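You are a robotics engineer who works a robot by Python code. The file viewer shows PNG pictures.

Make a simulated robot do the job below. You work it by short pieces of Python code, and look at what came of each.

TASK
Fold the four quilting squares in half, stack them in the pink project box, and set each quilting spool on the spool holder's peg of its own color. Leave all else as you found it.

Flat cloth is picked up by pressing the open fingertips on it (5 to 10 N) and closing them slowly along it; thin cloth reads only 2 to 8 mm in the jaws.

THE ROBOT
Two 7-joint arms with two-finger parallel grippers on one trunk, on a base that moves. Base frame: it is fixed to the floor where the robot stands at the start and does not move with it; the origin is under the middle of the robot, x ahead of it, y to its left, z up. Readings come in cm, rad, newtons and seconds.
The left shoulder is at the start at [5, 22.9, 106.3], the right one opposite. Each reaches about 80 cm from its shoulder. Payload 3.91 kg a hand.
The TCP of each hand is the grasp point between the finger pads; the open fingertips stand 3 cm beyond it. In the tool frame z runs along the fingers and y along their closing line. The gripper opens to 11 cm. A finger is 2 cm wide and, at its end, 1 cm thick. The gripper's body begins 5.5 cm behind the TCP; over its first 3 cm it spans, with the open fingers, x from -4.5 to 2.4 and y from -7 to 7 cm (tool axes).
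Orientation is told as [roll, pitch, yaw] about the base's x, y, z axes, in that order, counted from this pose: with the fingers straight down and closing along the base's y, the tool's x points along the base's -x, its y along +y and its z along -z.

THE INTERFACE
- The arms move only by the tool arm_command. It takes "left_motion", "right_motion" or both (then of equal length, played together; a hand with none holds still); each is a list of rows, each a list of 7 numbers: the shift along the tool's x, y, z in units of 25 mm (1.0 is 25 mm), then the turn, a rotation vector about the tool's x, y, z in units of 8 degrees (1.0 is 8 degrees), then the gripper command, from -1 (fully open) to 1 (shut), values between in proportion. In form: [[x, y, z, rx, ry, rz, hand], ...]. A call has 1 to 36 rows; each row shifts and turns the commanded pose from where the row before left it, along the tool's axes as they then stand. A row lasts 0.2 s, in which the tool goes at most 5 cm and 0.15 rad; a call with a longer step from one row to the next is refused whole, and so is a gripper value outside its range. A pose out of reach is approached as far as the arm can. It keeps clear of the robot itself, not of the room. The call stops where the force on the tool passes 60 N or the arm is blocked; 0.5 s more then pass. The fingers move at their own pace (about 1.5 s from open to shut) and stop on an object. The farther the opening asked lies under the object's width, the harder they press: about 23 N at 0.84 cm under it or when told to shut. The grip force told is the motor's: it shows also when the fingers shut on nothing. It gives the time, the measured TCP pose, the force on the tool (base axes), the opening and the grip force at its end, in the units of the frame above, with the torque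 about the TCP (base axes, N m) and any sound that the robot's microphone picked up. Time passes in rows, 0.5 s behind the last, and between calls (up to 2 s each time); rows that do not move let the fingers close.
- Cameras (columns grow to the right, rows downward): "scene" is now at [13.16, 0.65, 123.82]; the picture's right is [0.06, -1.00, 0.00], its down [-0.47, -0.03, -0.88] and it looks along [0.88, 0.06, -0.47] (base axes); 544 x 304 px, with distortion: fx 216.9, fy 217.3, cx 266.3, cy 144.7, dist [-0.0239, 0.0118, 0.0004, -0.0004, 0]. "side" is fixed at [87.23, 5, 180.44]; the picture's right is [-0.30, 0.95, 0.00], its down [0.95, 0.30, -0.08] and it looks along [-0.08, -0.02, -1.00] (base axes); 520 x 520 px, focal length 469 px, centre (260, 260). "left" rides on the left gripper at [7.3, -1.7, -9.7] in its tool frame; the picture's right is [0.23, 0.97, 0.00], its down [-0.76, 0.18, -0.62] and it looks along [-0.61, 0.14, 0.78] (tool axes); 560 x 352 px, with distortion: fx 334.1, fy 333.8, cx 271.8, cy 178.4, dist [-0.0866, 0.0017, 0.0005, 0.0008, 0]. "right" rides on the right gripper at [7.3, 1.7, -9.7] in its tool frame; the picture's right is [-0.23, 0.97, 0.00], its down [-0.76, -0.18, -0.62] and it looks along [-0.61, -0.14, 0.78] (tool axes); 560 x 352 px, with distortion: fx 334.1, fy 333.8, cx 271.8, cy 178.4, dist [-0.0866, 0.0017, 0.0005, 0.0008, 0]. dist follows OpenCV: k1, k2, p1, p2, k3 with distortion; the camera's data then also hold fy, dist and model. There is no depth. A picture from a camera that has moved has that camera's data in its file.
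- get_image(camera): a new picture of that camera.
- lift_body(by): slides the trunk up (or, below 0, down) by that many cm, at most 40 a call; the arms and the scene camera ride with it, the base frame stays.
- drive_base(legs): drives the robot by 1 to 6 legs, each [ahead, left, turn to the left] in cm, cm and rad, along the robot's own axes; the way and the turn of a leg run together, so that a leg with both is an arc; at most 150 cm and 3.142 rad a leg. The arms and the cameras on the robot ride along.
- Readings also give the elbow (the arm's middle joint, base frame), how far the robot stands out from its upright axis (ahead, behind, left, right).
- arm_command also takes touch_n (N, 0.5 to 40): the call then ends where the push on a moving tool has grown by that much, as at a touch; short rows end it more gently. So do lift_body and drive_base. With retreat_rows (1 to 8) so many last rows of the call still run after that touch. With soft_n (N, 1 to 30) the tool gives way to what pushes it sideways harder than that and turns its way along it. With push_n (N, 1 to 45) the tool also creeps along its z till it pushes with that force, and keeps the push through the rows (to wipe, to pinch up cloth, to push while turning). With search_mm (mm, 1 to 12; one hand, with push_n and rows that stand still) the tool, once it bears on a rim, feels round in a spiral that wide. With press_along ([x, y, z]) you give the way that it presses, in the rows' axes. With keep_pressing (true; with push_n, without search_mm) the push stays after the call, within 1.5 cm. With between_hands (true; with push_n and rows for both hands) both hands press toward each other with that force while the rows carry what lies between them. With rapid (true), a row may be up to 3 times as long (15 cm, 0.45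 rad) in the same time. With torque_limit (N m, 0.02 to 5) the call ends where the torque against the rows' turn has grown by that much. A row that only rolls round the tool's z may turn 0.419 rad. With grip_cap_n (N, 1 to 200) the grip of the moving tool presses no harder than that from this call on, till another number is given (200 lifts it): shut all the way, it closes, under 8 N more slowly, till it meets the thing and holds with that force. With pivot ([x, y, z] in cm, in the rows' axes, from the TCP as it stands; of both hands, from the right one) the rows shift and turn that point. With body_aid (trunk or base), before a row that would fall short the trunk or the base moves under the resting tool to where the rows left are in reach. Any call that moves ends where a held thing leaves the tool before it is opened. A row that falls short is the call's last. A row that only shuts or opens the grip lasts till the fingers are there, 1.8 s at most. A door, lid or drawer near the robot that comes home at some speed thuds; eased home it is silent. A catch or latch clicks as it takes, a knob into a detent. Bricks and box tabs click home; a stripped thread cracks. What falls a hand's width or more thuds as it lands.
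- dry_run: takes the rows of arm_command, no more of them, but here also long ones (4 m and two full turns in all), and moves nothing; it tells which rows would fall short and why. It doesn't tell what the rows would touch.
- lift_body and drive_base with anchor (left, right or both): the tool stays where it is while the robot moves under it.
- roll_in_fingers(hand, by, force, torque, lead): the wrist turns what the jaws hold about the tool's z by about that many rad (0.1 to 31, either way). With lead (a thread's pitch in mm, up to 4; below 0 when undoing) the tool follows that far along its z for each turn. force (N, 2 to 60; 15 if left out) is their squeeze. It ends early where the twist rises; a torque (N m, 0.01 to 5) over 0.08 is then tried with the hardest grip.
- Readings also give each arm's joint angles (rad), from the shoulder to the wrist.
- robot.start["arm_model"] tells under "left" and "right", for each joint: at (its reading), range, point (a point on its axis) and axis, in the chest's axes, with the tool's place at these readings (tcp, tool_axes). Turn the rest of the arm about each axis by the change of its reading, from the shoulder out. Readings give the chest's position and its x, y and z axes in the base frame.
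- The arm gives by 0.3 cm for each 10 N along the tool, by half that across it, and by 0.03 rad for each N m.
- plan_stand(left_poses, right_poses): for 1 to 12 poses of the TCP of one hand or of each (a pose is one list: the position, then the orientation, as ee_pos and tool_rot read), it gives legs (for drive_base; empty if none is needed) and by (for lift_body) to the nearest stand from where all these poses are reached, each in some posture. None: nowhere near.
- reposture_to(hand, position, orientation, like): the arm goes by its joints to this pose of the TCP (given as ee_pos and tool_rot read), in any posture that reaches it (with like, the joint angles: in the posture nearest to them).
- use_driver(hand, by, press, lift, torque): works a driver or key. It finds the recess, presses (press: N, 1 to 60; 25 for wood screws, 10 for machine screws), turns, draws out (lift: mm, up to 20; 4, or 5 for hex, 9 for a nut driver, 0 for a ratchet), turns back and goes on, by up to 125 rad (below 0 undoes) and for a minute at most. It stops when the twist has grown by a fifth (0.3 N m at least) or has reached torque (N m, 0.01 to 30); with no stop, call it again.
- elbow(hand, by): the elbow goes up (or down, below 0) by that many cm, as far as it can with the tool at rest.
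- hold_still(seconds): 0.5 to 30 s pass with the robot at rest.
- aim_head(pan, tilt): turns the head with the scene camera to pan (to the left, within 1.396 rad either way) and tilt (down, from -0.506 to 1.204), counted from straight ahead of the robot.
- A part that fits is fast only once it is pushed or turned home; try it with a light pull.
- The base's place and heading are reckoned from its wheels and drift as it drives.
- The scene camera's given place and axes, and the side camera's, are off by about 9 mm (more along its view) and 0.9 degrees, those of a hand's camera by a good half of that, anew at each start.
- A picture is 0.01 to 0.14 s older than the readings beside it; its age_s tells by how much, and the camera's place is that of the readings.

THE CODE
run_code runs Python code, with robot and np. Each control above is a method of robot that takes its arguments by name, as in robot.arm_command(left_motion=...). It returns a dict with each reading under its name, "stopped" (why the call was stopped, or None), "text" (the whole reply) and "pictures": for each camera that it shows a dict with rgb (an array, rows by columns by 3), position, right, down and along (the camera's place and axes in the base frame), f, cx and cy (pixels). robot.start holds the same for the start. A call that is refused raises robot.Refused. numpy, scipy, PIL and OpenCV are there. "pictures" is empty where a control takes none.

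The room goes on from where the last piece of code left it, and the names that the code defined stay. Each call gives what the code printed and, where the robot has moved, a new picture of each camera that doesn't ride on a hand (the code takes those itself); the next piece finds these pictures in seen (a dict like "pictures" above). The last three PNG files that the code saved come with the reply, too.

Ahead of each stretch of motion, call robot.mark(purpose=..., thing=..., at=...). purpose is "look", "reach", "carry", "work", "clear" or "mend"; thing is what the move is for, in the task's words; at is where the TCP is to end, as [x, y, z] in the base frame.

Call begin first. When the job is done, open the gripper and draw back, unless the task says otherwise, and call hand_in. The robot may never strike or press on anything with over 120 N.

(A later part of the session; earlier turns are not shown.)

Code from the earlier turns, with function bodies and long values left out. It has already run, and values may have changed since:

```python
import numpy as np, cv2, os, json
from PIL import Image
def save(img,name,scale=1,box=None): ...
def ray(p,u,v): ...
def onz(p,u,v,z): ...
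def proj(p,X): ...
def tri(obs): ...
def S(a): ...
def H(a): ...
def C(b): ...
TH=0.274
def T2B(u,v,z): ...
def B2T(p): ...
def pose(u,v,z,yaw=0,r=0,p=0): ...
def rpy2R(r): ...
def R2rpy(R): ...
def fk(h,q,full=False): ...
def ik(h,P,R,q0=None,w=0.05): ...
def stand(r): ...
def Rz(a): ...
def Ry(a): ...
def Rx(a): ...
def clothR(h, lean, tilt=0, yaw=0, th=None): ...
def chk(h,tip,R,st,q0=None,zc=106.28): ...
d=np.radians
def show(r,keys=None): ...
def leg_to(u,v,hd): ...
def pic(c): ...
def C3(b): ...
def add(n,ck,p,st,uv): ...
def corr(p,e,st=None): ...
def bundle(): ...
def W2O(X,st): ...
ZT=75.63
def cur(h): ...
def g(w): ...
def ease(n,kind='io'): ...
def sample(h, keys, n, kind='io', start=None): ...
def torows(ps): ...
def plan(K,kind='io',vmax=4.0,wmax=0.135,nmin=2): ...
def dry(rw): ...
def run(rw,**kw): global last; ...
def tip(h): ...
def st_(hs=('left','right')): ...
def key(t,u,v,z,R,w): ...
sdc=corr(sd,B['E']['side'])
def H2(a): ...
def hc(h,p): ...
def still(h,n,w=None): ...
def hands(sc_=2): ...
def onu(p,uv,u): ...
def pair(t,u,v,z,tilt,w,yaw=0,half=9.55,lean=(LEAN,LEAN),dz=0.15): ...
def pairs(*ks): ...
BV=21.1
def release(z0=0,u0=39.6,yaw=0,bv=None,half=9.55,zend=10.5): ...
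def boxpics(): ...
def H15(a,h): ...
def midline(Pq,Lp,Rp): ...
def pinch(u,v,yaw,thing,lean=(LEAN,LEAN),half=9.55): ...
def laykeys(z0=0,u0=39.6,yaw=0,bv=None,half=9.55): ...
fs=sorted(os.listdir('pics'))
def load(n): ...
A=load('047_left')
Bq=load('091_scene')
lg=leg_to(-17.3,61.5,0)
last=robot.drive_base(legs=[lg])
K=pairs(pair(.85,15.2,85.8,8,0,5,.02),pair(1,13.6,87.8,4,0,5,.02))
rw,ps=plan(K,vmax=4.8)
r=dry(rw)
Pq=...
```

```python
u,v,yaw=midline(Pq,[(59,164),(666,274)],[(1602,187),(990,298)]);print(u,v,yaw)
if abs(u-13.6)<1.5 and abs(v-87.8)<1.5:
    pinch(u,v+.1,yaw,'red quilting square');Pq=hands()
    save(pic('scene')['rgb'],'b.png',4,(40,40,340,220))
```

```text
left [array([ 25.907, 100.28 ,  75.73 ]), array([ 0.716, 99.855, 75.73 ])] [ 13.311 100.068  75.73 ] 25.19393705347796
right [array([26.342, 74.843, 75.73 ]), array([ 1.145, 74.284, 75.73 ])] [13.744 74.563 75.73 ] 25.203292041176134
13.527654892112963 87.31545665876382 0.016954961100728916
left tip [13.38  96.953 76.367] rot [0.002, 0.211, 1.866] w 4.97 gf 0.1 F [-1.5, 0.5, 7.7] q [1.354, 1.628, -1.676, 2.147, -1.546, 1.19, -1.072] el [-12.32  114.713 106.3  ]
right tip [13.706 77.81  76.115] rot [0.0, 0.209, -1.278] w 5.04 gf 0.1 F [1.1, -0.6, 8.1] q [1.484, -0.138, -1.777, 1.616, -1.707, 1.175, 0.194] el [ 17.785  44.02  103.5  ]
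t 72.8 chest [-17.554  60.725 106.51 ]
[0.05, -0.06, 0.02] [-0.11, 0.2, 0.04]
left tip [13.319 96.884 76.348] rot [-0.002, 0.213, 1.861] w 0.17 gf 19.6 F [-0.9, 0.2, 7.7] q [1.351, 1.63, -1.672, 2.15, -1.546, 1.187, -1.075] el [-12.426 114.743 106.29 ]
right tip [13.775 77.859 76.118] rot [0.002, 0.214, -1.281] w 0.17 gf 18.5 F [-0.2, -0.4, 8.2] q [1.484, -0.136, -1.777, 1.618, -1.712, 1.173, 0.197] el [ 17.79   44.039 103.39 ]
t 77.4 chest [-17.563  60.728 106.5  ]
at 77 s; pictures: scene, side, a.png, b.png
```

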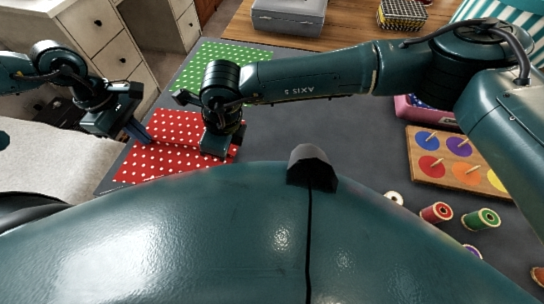

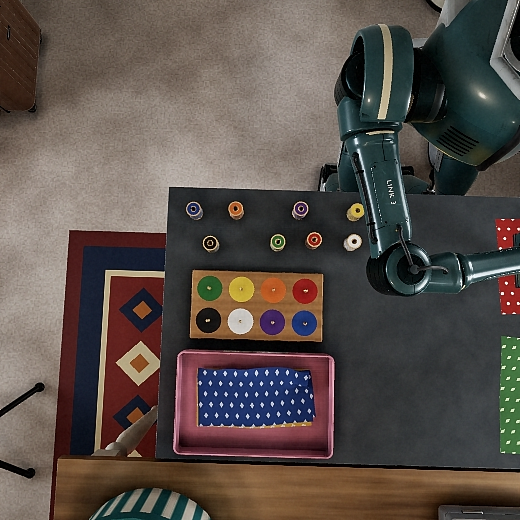

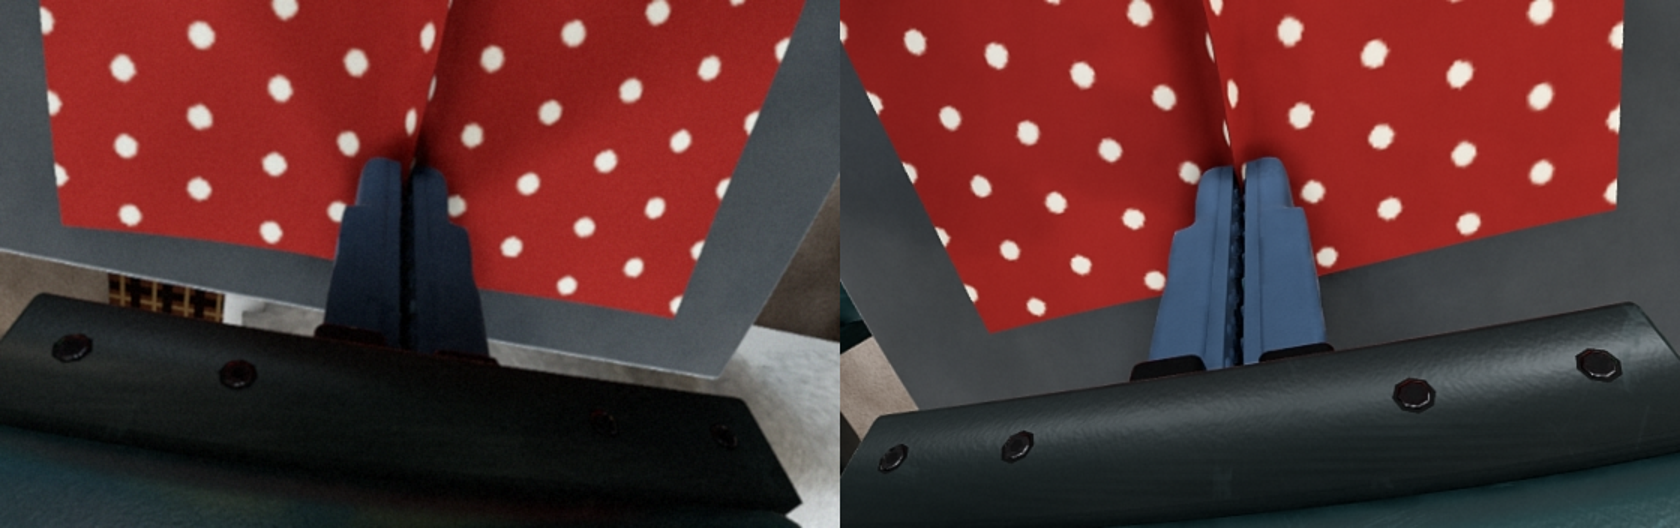

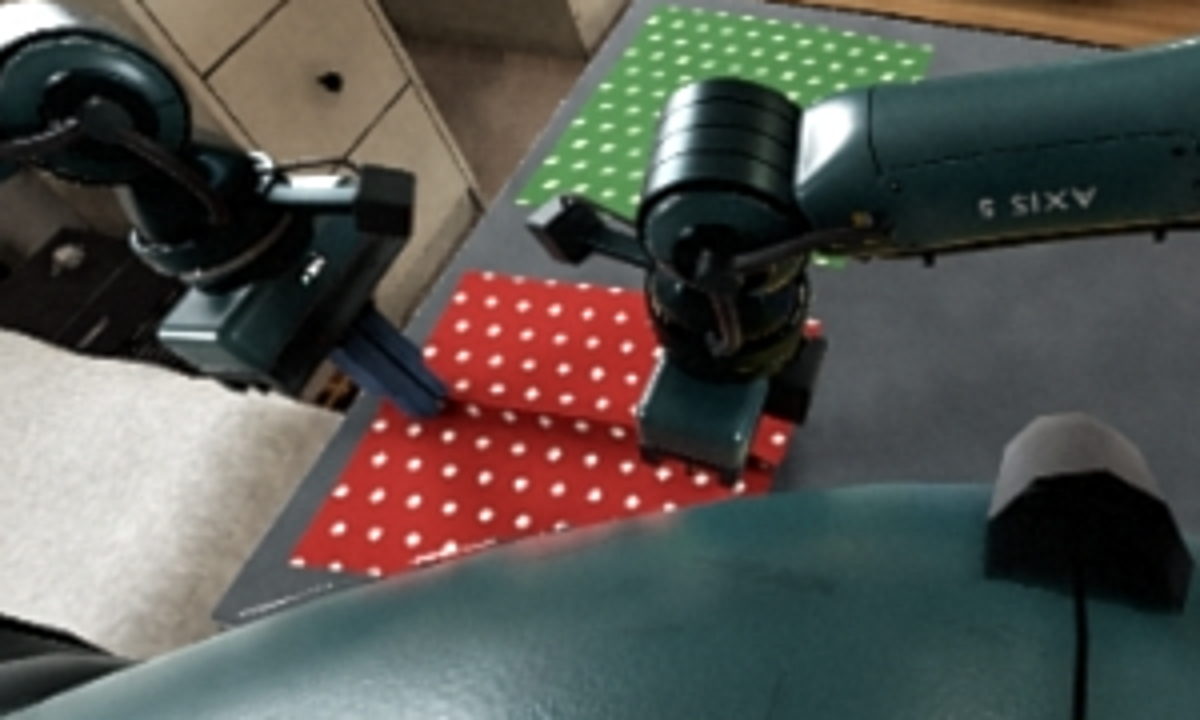

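```python
K=pairs(pair(.3,u,v+.1,12.5,0,0,yaw),pair(.48,u+5,v-4,19.5,d(2),0,yaw),pair(1,45,57,21,d(18),0,0,9.5))
rw,ps=plan(K,vmax=4.0);print(len(rw['left']));r=dry(rw)
if 'every row' in r['text']:
    robot.mark(purpose='work',thing='red quilting square',at=list(map(float,K['left'][-1][1])))
    run(rw);st_()
    if not last['stopped'] and min(last['left_width'],last['right_width'])>0.1:
        save(pic('scene')['rgb'],'d.png',4,(150,0,450,180))
        robot.mark(purpose='carry',thing='red quilting square',at=list(map(float,T2B(39.5,BV+9.5,ZT+5.2))))
        lg=leg_to(-17.3,35,0);print(lg)
        last=robot.drive_base(legs=[lg]);print(last['stopped'],B2T(last['robot x, y, heading'][:2]),last['robot x, y, heading'][2]-TH)
        K=pairs(pair(.7,49.5,21.8,20.2,d(26),0,0,9.5),pair(1,50.4,BV,15.5,d(28),0,0,9.5))
        rw,ps=plan(K,vmax=3.0);print(len(rw['left']));r=dry(rw)
        if 'every row' in r['text'] and not last['stopped']:
            run(rw);st_();Pq=boxpics()
```

```text
27
every row is in reach
left tip [45.242 66.696 96.348] rot [-0.318, 0.202, 1.784] w 0.17 gf 19.7 F [-0.1, 0.3, 0.5] q [1.681, 0.316, -1.401, 1.133, -1.641, 1.431, -0.777] el [ 17.353  91.415 110.01 ]
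right tip [44.967 47.649 96.518] rot [0.321, 0.196, -1.23] w 0.17 gf 18.3 F [0.0, 0.2, -0.1] q [1.707, 0.497, -1.449, 1.229, -1.574, 1.417, -0.864] el [ 15.369  24.745 110.49 ]
t 83.2 chest [-17.489  60.769 106.42 ]
[0.444993620835026, -25.4831844434528, 0.0040000000000000036]
None [-16.414  35.028   0.   ] 0.0050000000000000044
8
every row is in reach
left tip [50.446 30.686 91.277] rot [-0.497, 0.183, 1.742] w 0.17 gf 19.9 F [-0.1, 0.2, 1.1] q [1.611, 0.012, -1.494, 0.867, -1.817, 1.176, -0.737] el [ 19.192  56.494 107.8  ]
right tip [50.436 11.687 91.049] rot [0.497, 0.187, -1.197] w 0.17 gf 18.5 F [0.0, 0.2, 0.0] q [1.566, 0.689, -1.438, 1.208, -1.669, 1.164, -1.1] el [ 13.493  -5.953 106.59 ]
t 88.0 chest [-16.751  35.123 106.41 ]
at 88 s; pictures: scene, side, a.png, b.png, c.png
```

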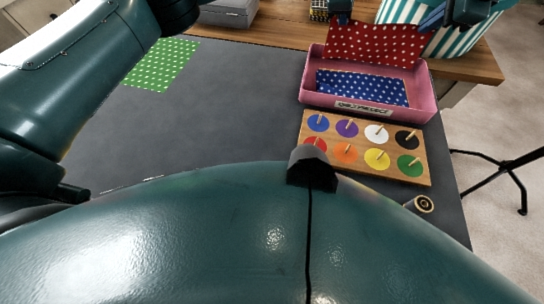

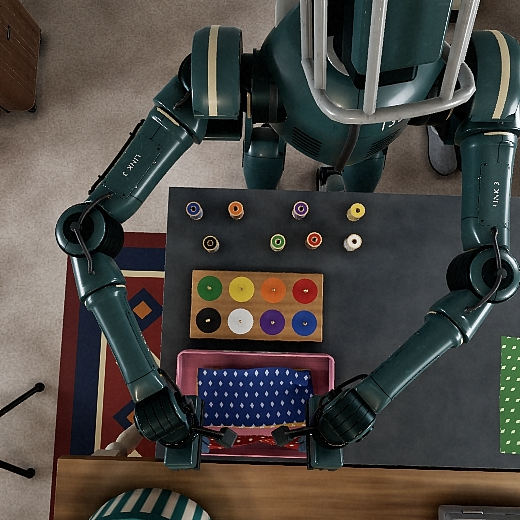

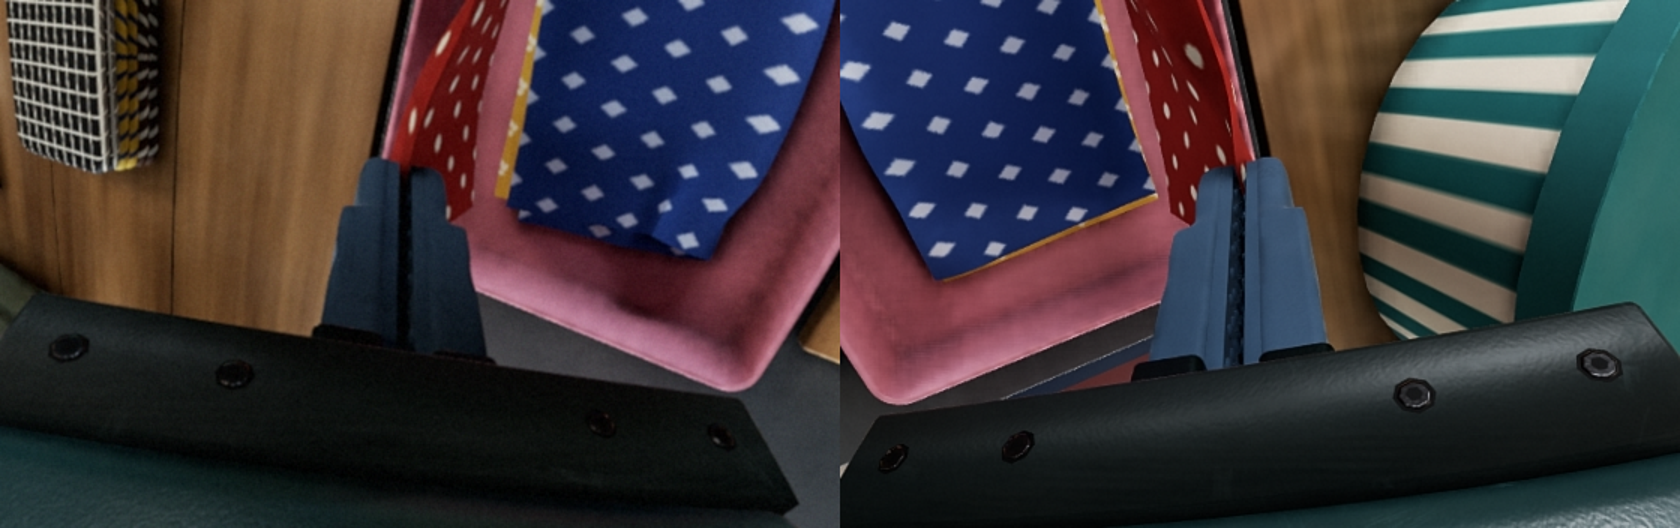

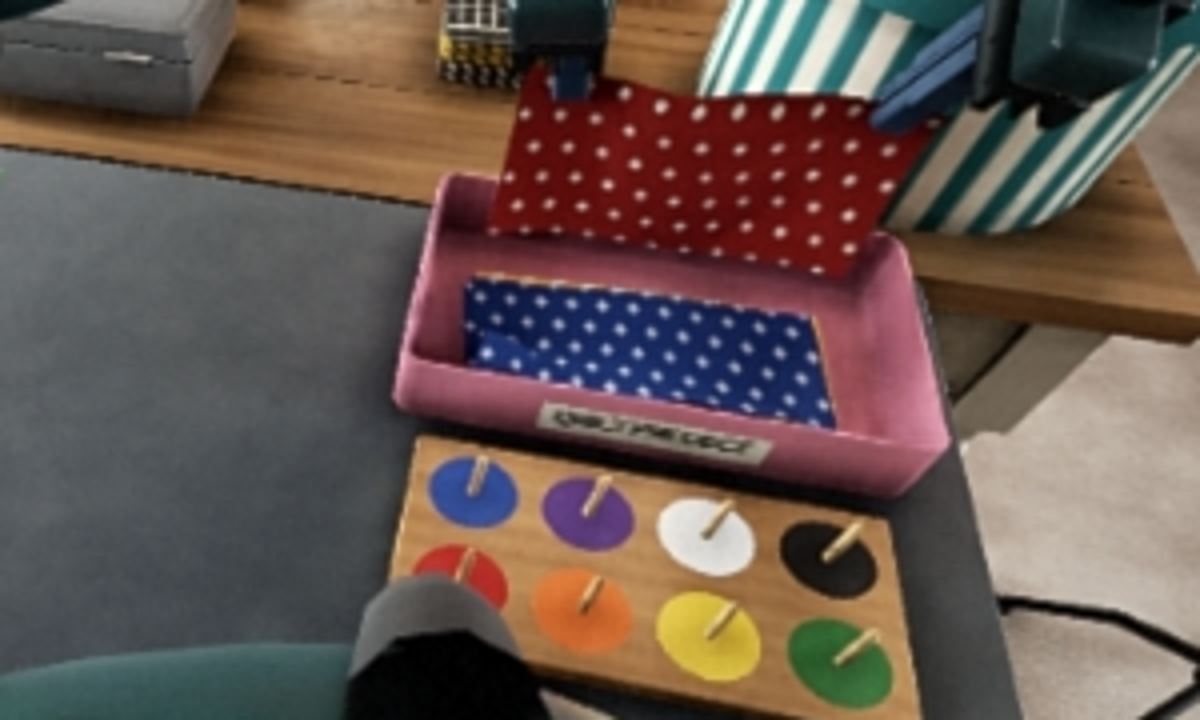

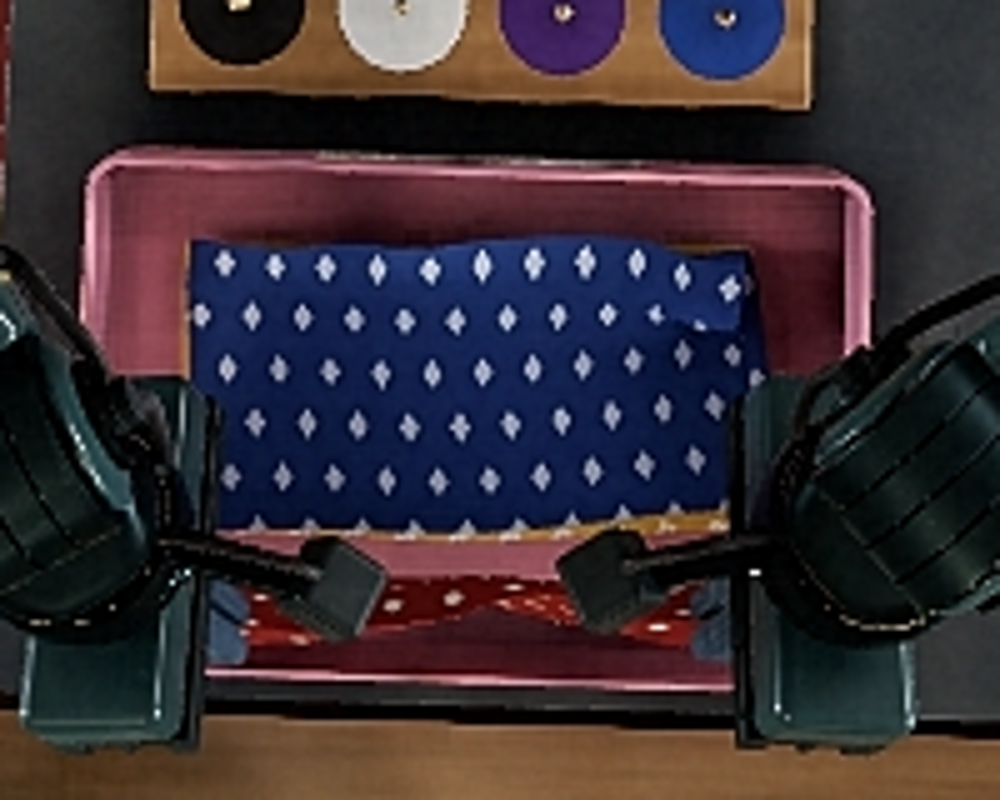

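```python
rw,ps=plan(laykeys(1.0,u0=39.5,half=9.65),vmax=1.6);print(len(rw['left']));r=dry(rw)
if 'every row' in r['text']:
    run(rw);st_();Pq=boxpics()
```

```text
15
every row is in reach
left tip [39.41  30.667 78.308] rot [-0.271, 0.201, 1.796] w 0.17 gf 19.9 F [-0.1, 0.1, 0.5] q [1.422, 0.162, -1.588, 1.269, -1.85, 1.187, -0.447] el [ 18.722  61.103 101.81 ]
right tip [39.494 11.414 78.175] rot [0.267, 0.202, -1.243] w 0.17 gf 18.3 F [0.3, 0.0, 0.1] q [1.368, 0.873, -1.513, 1.539, -1.693, 1.136, -0.929] el [  9.39  -10.201 102.21 ]
t 91.7 chest [-16.766  35.106 106.41 ]
at 92 s; pictures: scene, side, a.png, b.png, c.png
```

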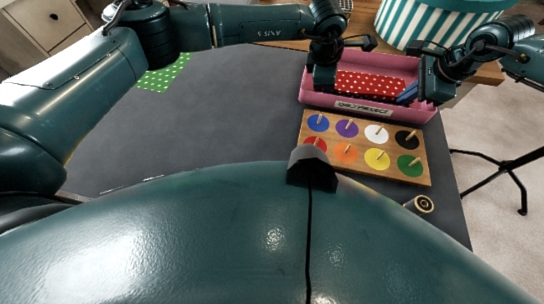

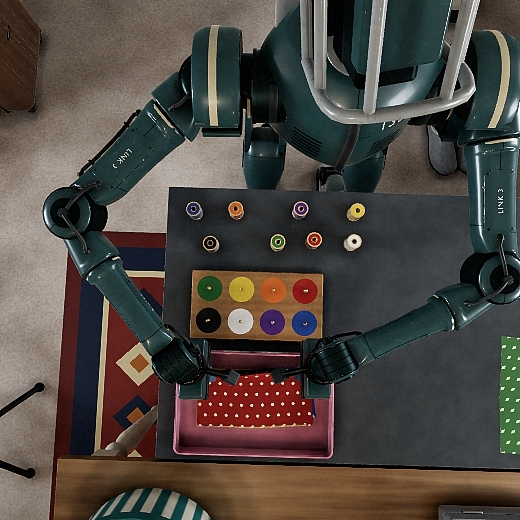

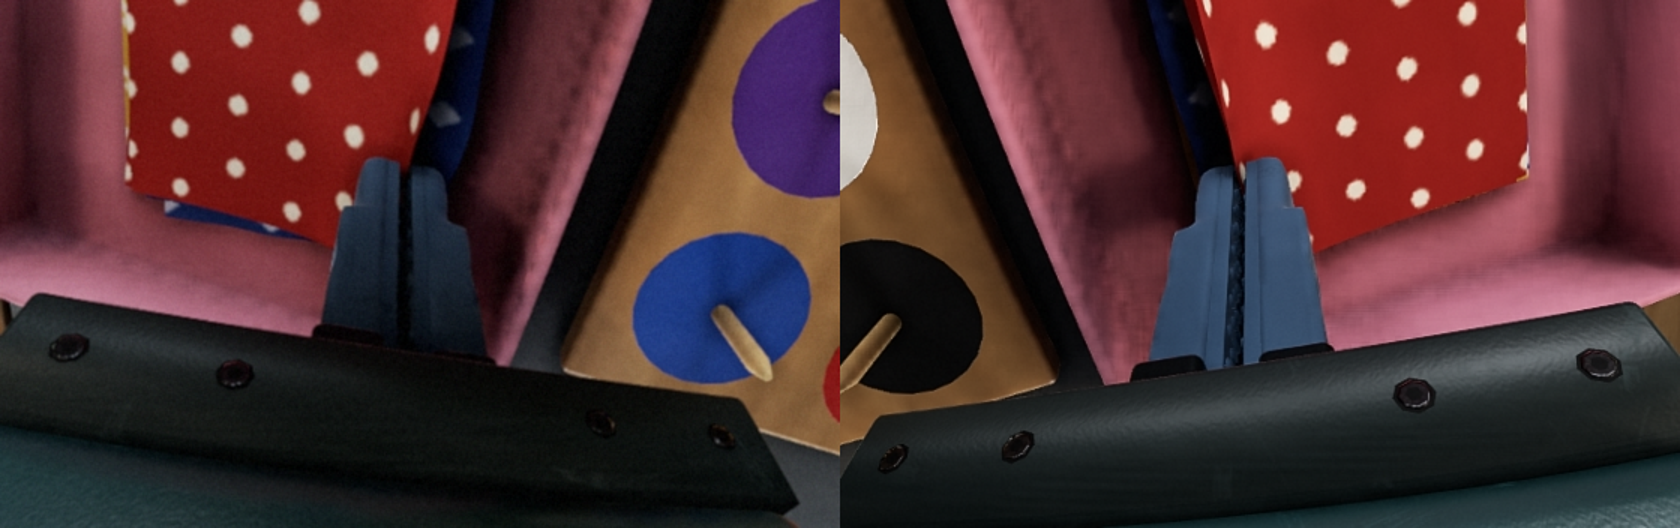

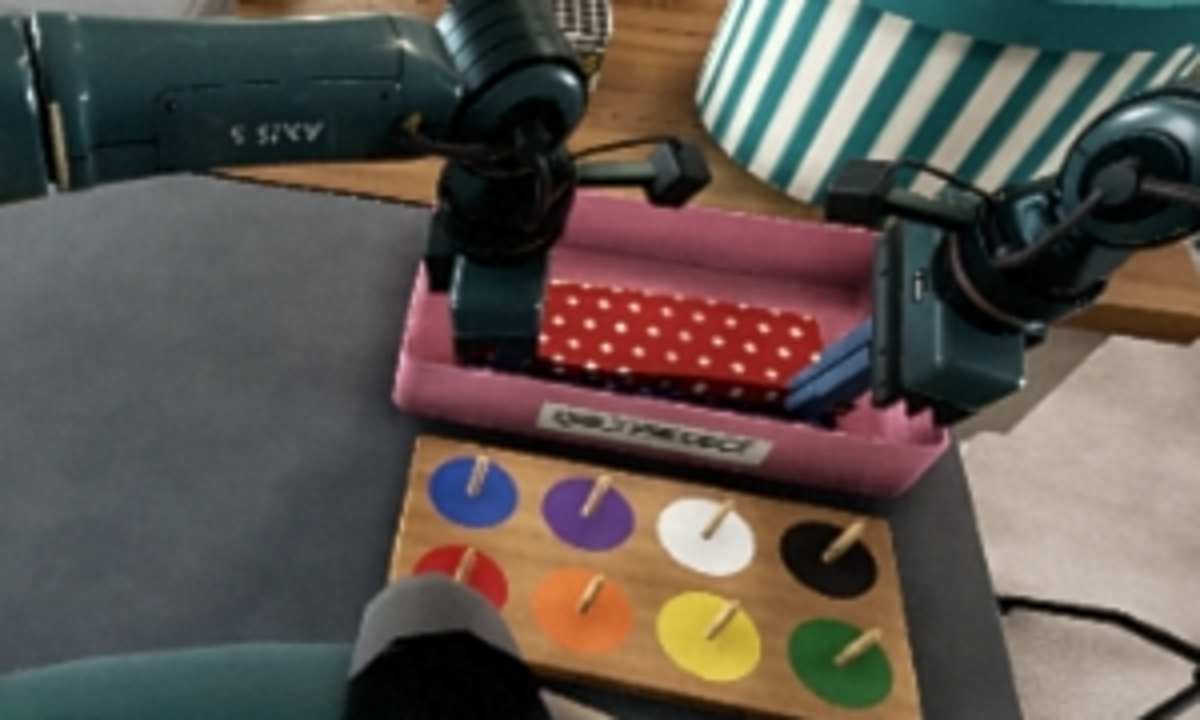

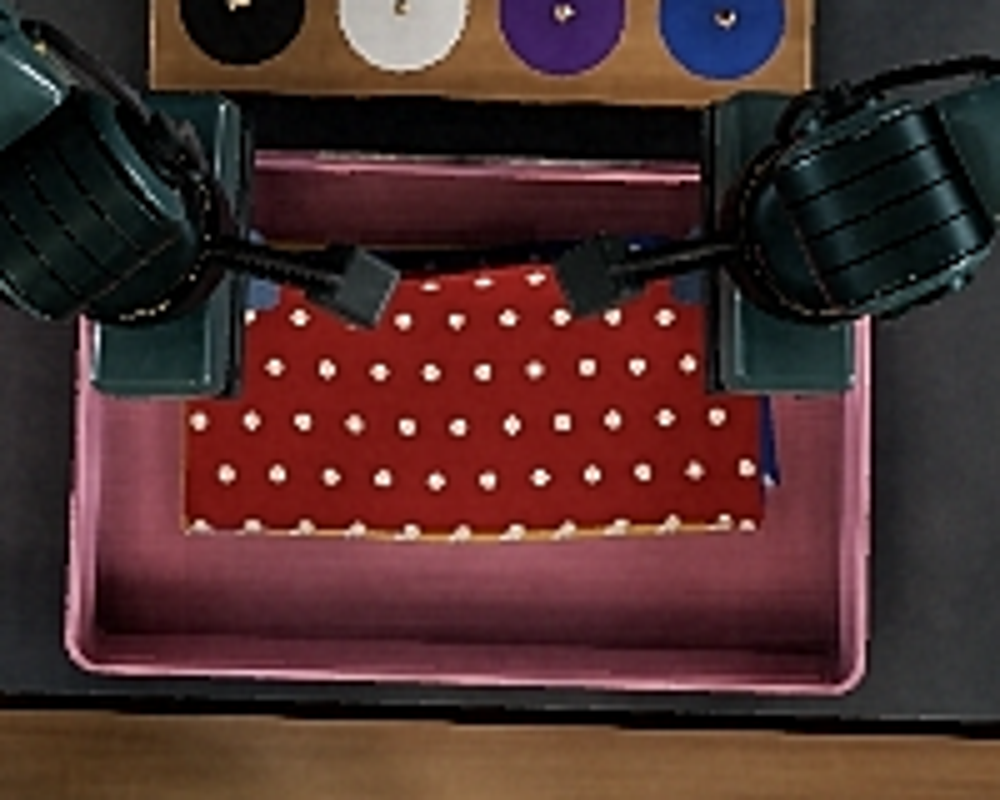

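```python
release(1.0,u0=39.5,half=9.65);st_();Pq=boxpics()
Pq['side']=pic('side')
fs=sorted(os.listdir('pics'));print([f for f in fs if f.endswith('side.png')][-14:])
```

```text
left tip [41.118 30.788 86.152] rot [-0.036, 0.217, 1.836] w 5.0 gf 0.0 F [0.1, 0.0, 0.2] q [1.539, 0.021, -1.449, 0.883, -1.555, 1.459, -0.726] el [ 19.158  56.743 105.58 ]
right tip [40.964 11.504 86.137] rot [0.038, 0.209, -1.283] w 5.0 gf 0.0 F [0.1, 0.0, -0.2] q [1.55, 0.703, -1.489, 1.225, -1.445, 1.494, -1.061] el [ 13.189  -6.294 105.99 ]
t 95.0 chest [-16.766  35.106 106.32 ]
['098_side.png', '099_side.png', '105_side.png', '106_side.png', '111_side.png', '112_side.png', '119_side.png', '126_side.png', '136_side.png', '137_side.png', '143_side.png', '144_side.png', '149_side.png', '150_side.png']
at 95 s; pictures: scene, side, a.png, b.png, c.png
```

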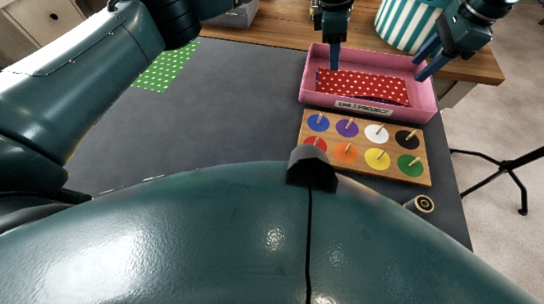

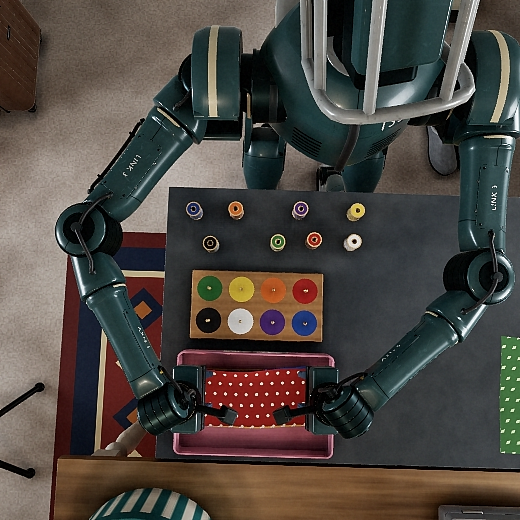

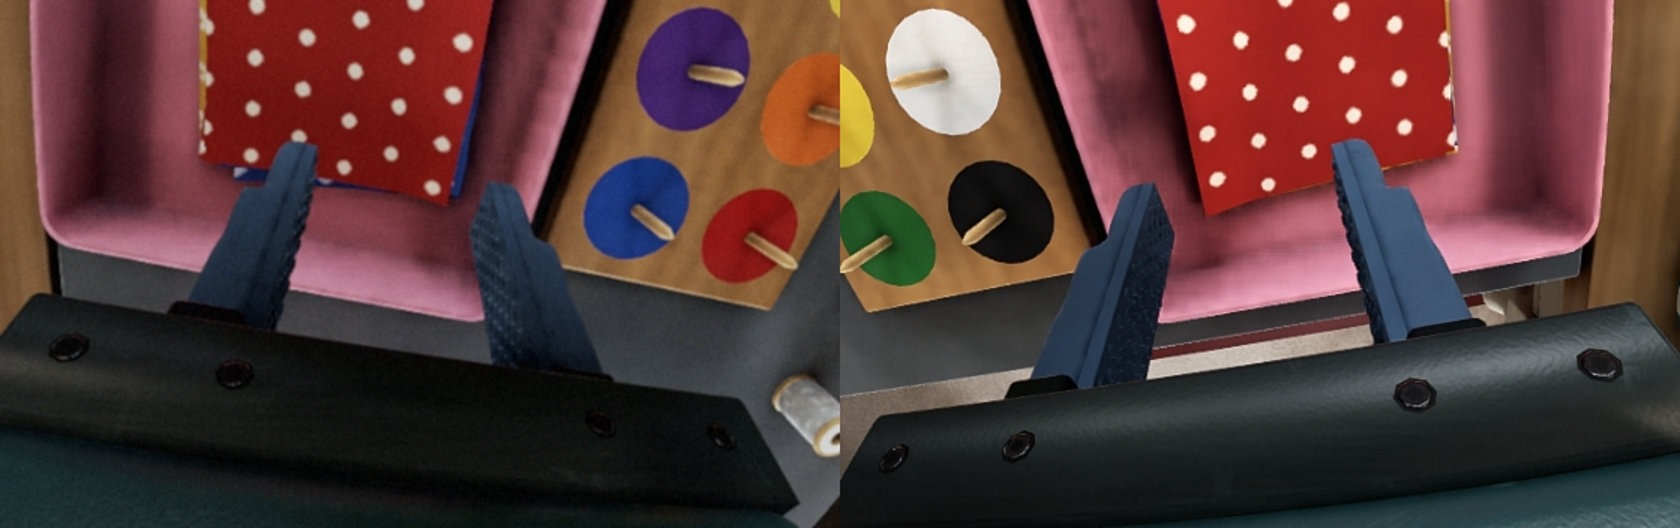

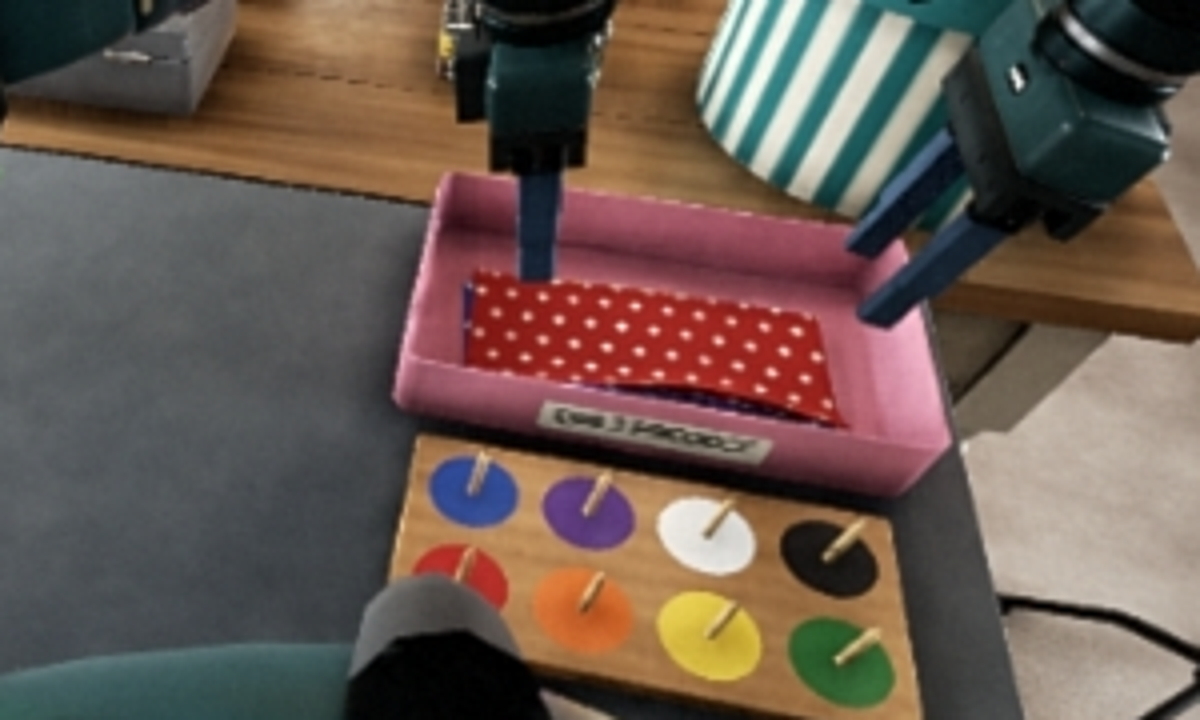

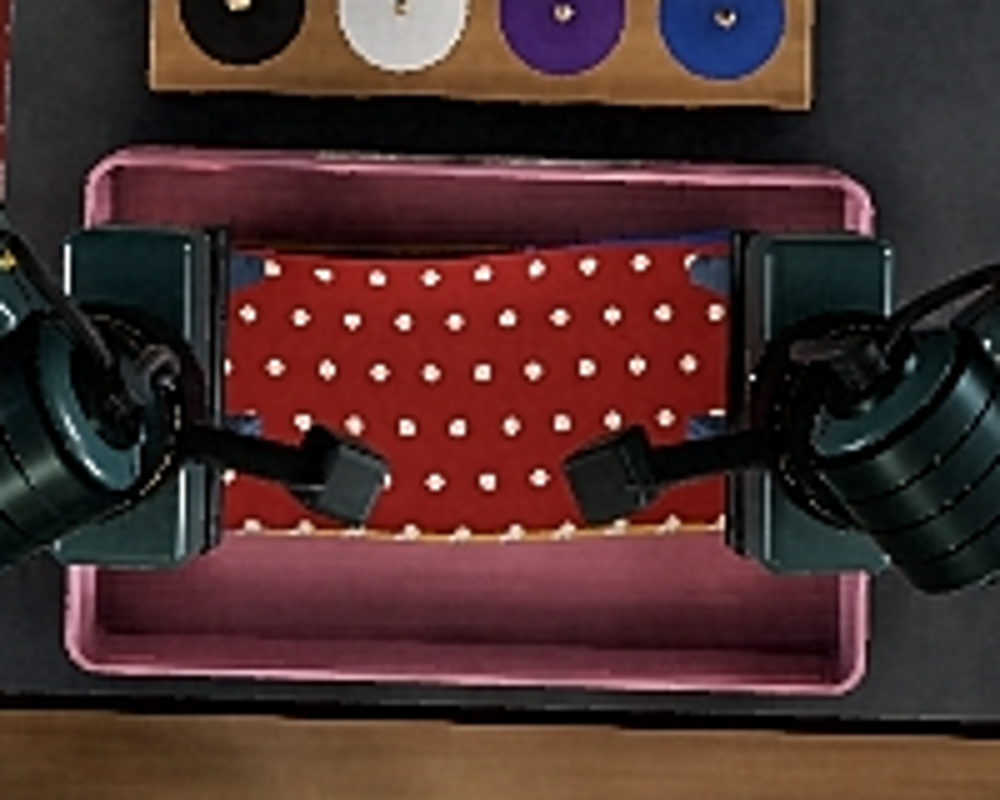

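```python
A=load('126_side');save(A['rgb'],'a.png',5,(290,90,520,230))
# foot outline at the start
for n,px,z in [('R toe',(500,487),2),('R toe outer',(435,450),2),('R heel inner',(597,243),2),('L toe',(800,578),2),('L inner',(748,520),2),('L heel inner',(813,308),2),('R knee out',(332,380),42),('R knee front',(420,425),42),('L knee out',(968,410),42)]:
    print(n,onz(sdc,180+px[0]/5,px[1]/5,z))
for u_,v_ in [(42.7,87.2)]:
  for ln in [(12,12),(6,18),(2,24),(0,30)]:
    r=robot.plan_stand(left_poses=[list(key(0,u_,v_+9.5,76.2,clothR('left',d(ln[0])),0)[1])+list(R2rpy(clothR('left',d(ln[0]))))],right_poses=[list(key(0,u_,v_-9.5,76.2,clothR('right',d(ln[1])),0)[1])+list(R2rpy(clothR('right',d(ln[1]))))])
    print(ln,r['text'])
```

```text
R toe [  6.67  -10.199   2.   ]
R toe outer [  5.288 -16.005   2.   ]
R heel inner [-15.019  -8.664   2.   ]
L toe [ 6.768 14.591  2.   ]
L inner [3.433 9.333 2.   ]
L heel inner [-14.945   9.368   2.   ]
R knee out [ 21.149 -18.708  42.   ]
R knee front [ 22.297 -12.675  42.   ]
L knee out [11.317 19.364 42.   ]
(12, 12) legs: [[75.0, 97.5, 0.0], [0.0, 0.0, -1.571]]
by: -10.0
(6, 18) legs: [[75.0, 97.5, 0.0], [0.0, 0.0, -1.571]]
by: -10.0
(2, 24) legs: None
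by: None
(0, 30) legs: None
by: None
at 95 s; pictures: scene, side, a.png
```

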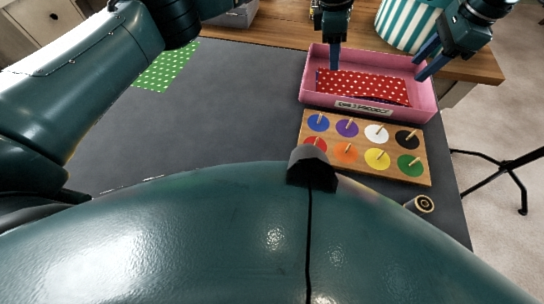

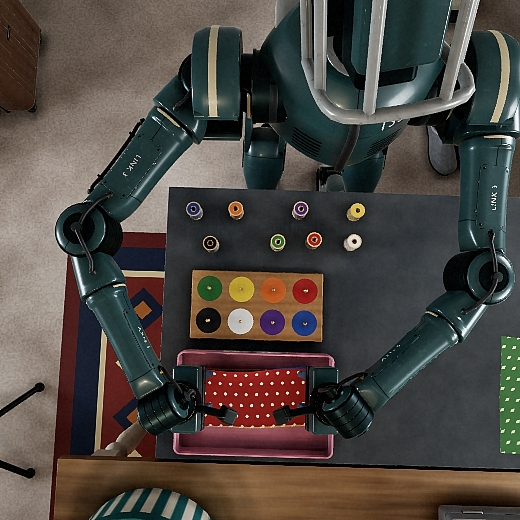

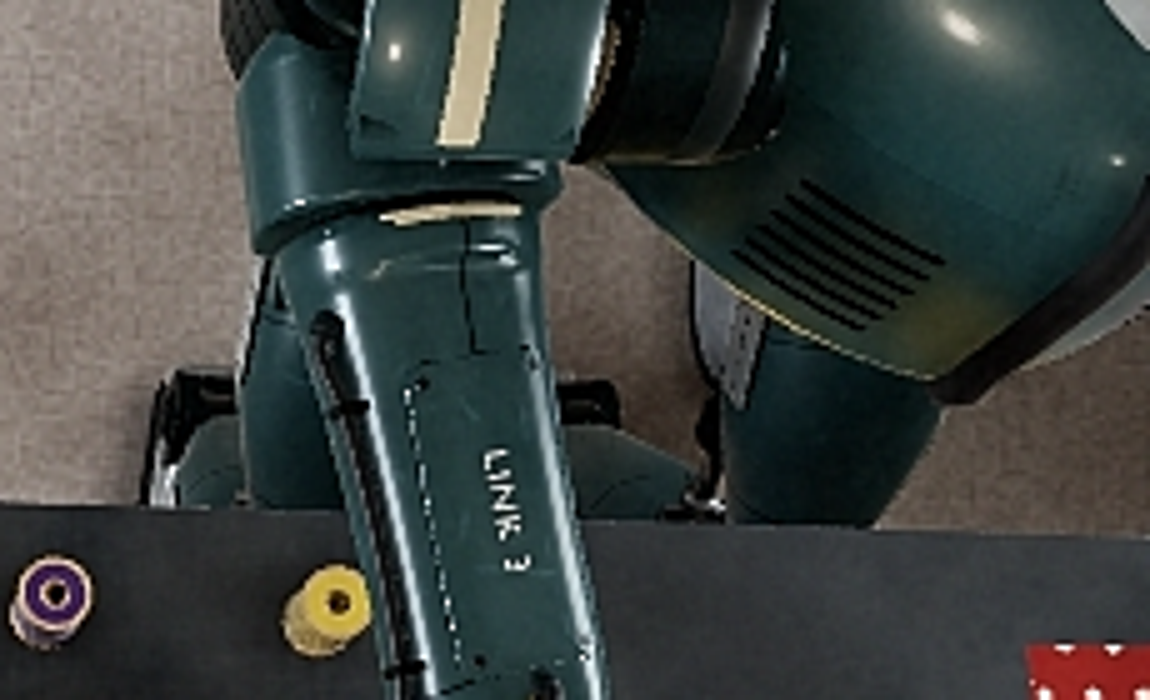

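```python
robot.mark(purpose='reach',thing='green quilting square',at=list(map(float,T2B(42.8,96.5,ZT+3))))
lg=leg_to(-15.8,65.3,0.135);print(lg)
last=robot.drive_base(legs=[lg]);print(last['stopped'],B2T(last['robot x, y, heading'][:2]),last['robot x, y, heading'][2]-TH)
cp=B2T(last['chest position']);ca=last['chest axes'][0];stg=(cp[0],cp[1],np.arctan2(ca[1],ca[0])-TH);print(stg)
for ln in[(12,12),(9,15),(6,18),(4,21)]:
    print(ln,[chk(h,T2B(42.5+sg*.3,87+sg*9.55,76.2),clothR(h,d(l),0,-.03),stg,zc=cp[2])[1:3] for h,sg,l in(('left',1,ln[0]),('right',-1,ln[1]))])
```

```text
[2.724517679890063, 30.12554780232892, 0.13]
stopped in leg 1: the robot was blocked (the scanner: something stands in the base's way); the commanded pose is now the measured one [-16.183  63.051   0.   ] 0.118
(np.float64(-16.250482708273612), np.float64(63.069868493188565), np.float64(0.11785264401516427))
(12, 12) [(np.float64(0.0), np.float64(59.4)), (np.float64(0.0), np.float64(60.5))]
(9, 15) [(np.float64(0.0), np.float64(59.1)), (np.float64(0.0), np.float64(59.9))]
(6, 18) [(np.float64(0.0), np.float64(58.8)), (np.float64(0.0), np.float64(59.4))]
(4, 21) [(np.float64(0.0), np.float64(58.6)), (np.float64(0.0), np.float64(58.9))]
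at 102 s; pictures: scene, side
```

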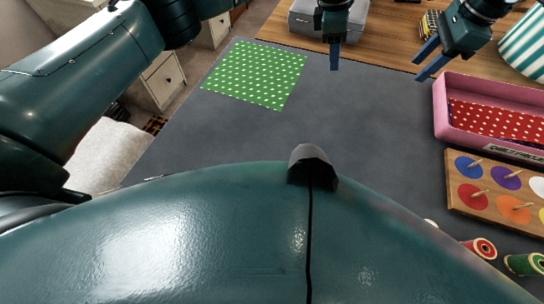

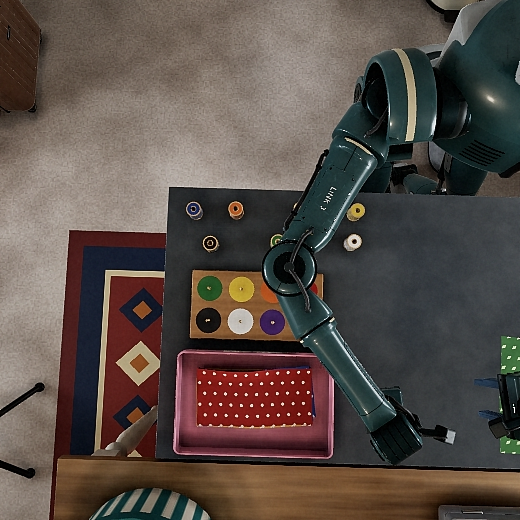

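```python
for ln in[(10,14),(8,16),(6,18),(4,20)]:
    l2=(d(ln[0]),d(ln[1]))
    K=pairs(pair(.7,41.8,85.5,8.5,0,5,-.03,9.55,l2),pair(.85,42.5,86.7,4,0,5,-.03,9.55,l2),pair(1,42.8,86.7,0.2,0,5,-.03,9.55,l2))
    rw,ps=plan(K,vmax=4.5);print(ln,len(rw['left']));r=dry(rw)
```

```text
(10, 14) 17
every row is in reach
(8, 16) 17
every row is in reach
(6, 18) 17
every row is in reach
(4, 20) 16
every row is in reach
at 102 s; pictures: scene, side
```

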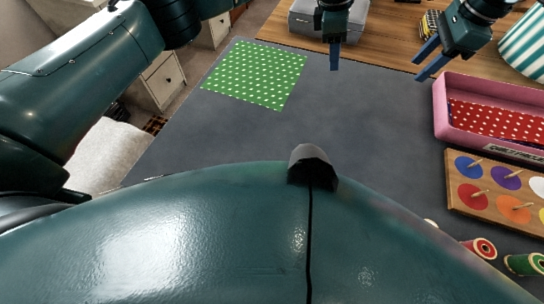

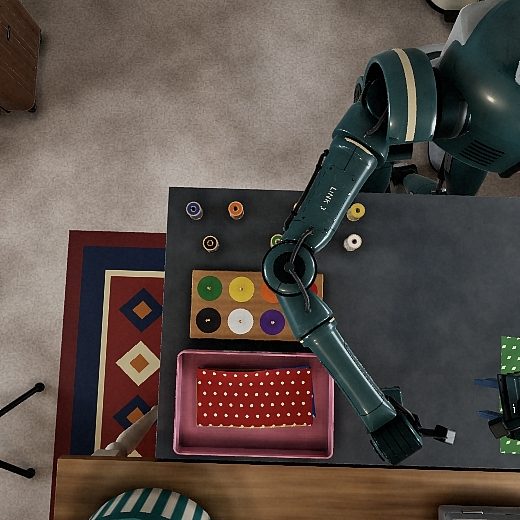

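```python
l2=(d(8),d(16))
K=pairs(pair(.8,41.8,85.3,8,0,5,-.03,9.55,l2),pair(1,42.5,86.8,4,0,5,-.03,9.55,l2))
rw,ps=plan(K,vmax=4.2);print(len(rw['left']))
robot.mark(purpose='reach',thing='green quilting square',at=list(map(float,T2B(42.8,96.5,ZT+3))))
run(rw);st_();Pq=hands()
```

```text
16
left tip [42.836 96.383 79.749] rot [-0.002, 0.139, 1.819] w 5.0 gf 0.1 F [0.1, -0.1, 0.2] q [1.449, 0.457, -1.459, 0.714, -1.546, 1.511, -1.468] el [ 12.979 101.577 103.11 ]
right tip [42.264 77.275 79.665] rot [0.0, 0.278, -1.323] w 5.0 gf 0.0 F [0.1, 0.1, 0.2] q [1.452, -0.119, -1.515, 0.613, -1.513, 1.304, -0.724] el [ 20.842  50.131 102.81 ]
t 105.9 chest [-16.25  63.07 106.29]
at 106 s; pictures: scene, side, a.png
```

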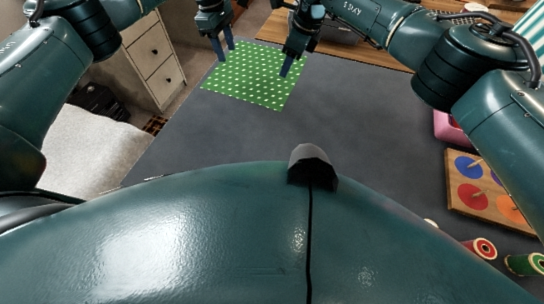

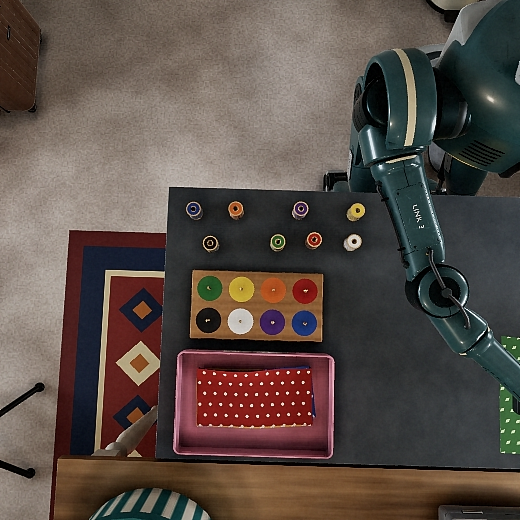

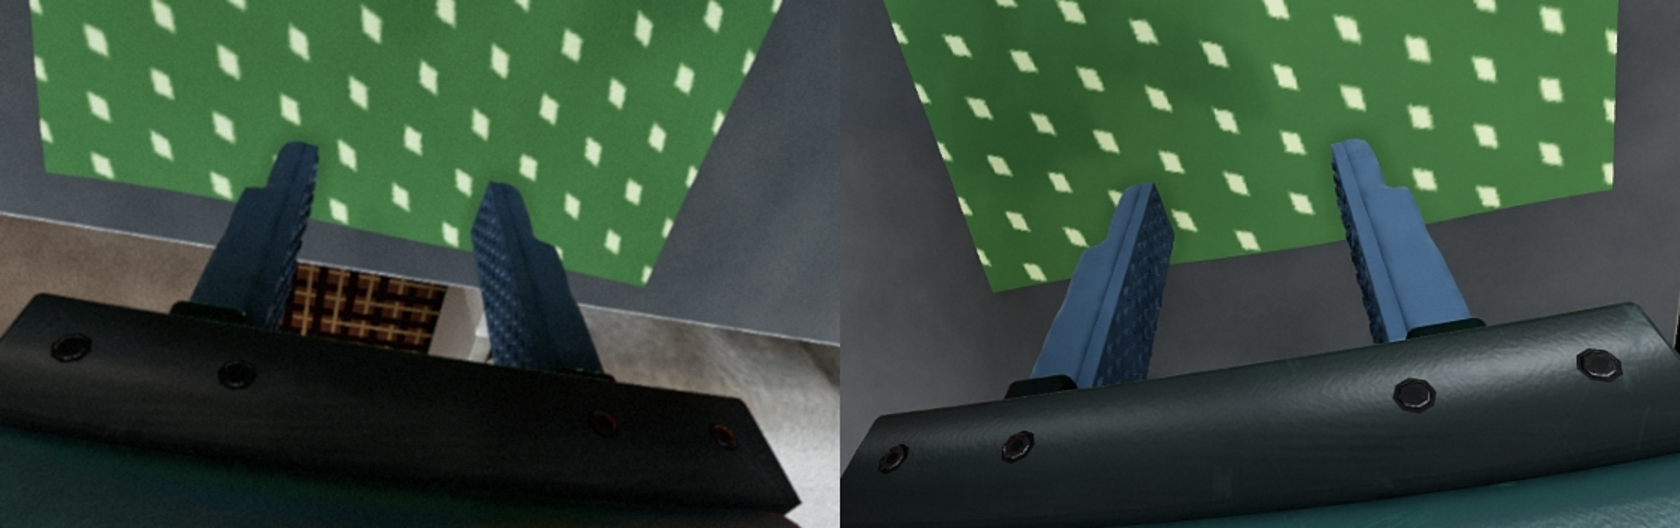

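```python
u,v,yaw=midline(Pq,[(45,171),(644,286)],[(1613,190),(994,293)]);print(u,v,yaw)
if abs(u-42.5)<1.2 and abs(v-86.8)<1.2:
    pinch(u,v+.1,yaw,'green quilting square',lean=l2);Pq=hands()
    save(pic('scene')['rgb'],'b.png',6,(160,0,360,130))
```

```text
left [array([56.086, 99.425, 75.73 ]), array([ 30.823, 100.454,  75.73 ])] [43.455 99.94  75.73 ] 25.284395826648034
right [array([55.023, 73.323, 75.73 ]), array([29.908, 74.365, 75.73 ])] [42.465 73.844 75.73 ] 25.135763418590123
42.9601105536535 86.89204730694946 -0.037893271355862276
left tip [43.212 96.56  76.389] rot [-0.003, 0.138, 1.799] w 5.0 gf 0.1 F [-0.9, 0.0, 8.4] q [1.4, 0.401, -1.463, 0.599, -1.553, 1.457, -1.553] el [ 13.554  99.962 101.51 ]
right tip [42.624 77.433 76.224] rot [0.003, 0.276, -1.34] w 5.0 gf 0.0 F [0.8, -2.1, 6.3] q [1.395, -0.176, -1.529, 0.492, -1.525, 1.25, -0.777] el [ 20.048  51.704 101.1  ]
t 108.2 chest [-16.378  63.023 106.34 ]
[0.04, 0.12, 0.0] [-0.09, -0.01, 0.01]
left tip [43.351 96.576 76.379] rot [-0.002, 0.14, 1.801] w 0.17 gf 19.9 F [2.8, 0.1, 6.5] q [1.4, 0.394, -1.463, 0.585, -1.552, 1.459, -1.559] el [ 13.626  99.848 101.6  ]
right tip [42.554 77.579 76.254] rot [0.0, 0.288, -1.34] w 0.17 gf 18.8 F [-1.4, 0.1, 7.1] q [1.393, -0.169, -1.524, 0.504, -1.52, 1.246, -0.777] el [ 20.083  51.497 101.1  ]
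t 112.9 chest [-16.341  63.043 106.32 ]
at 113 s; pictures: scene, side, a.png, b.png
```

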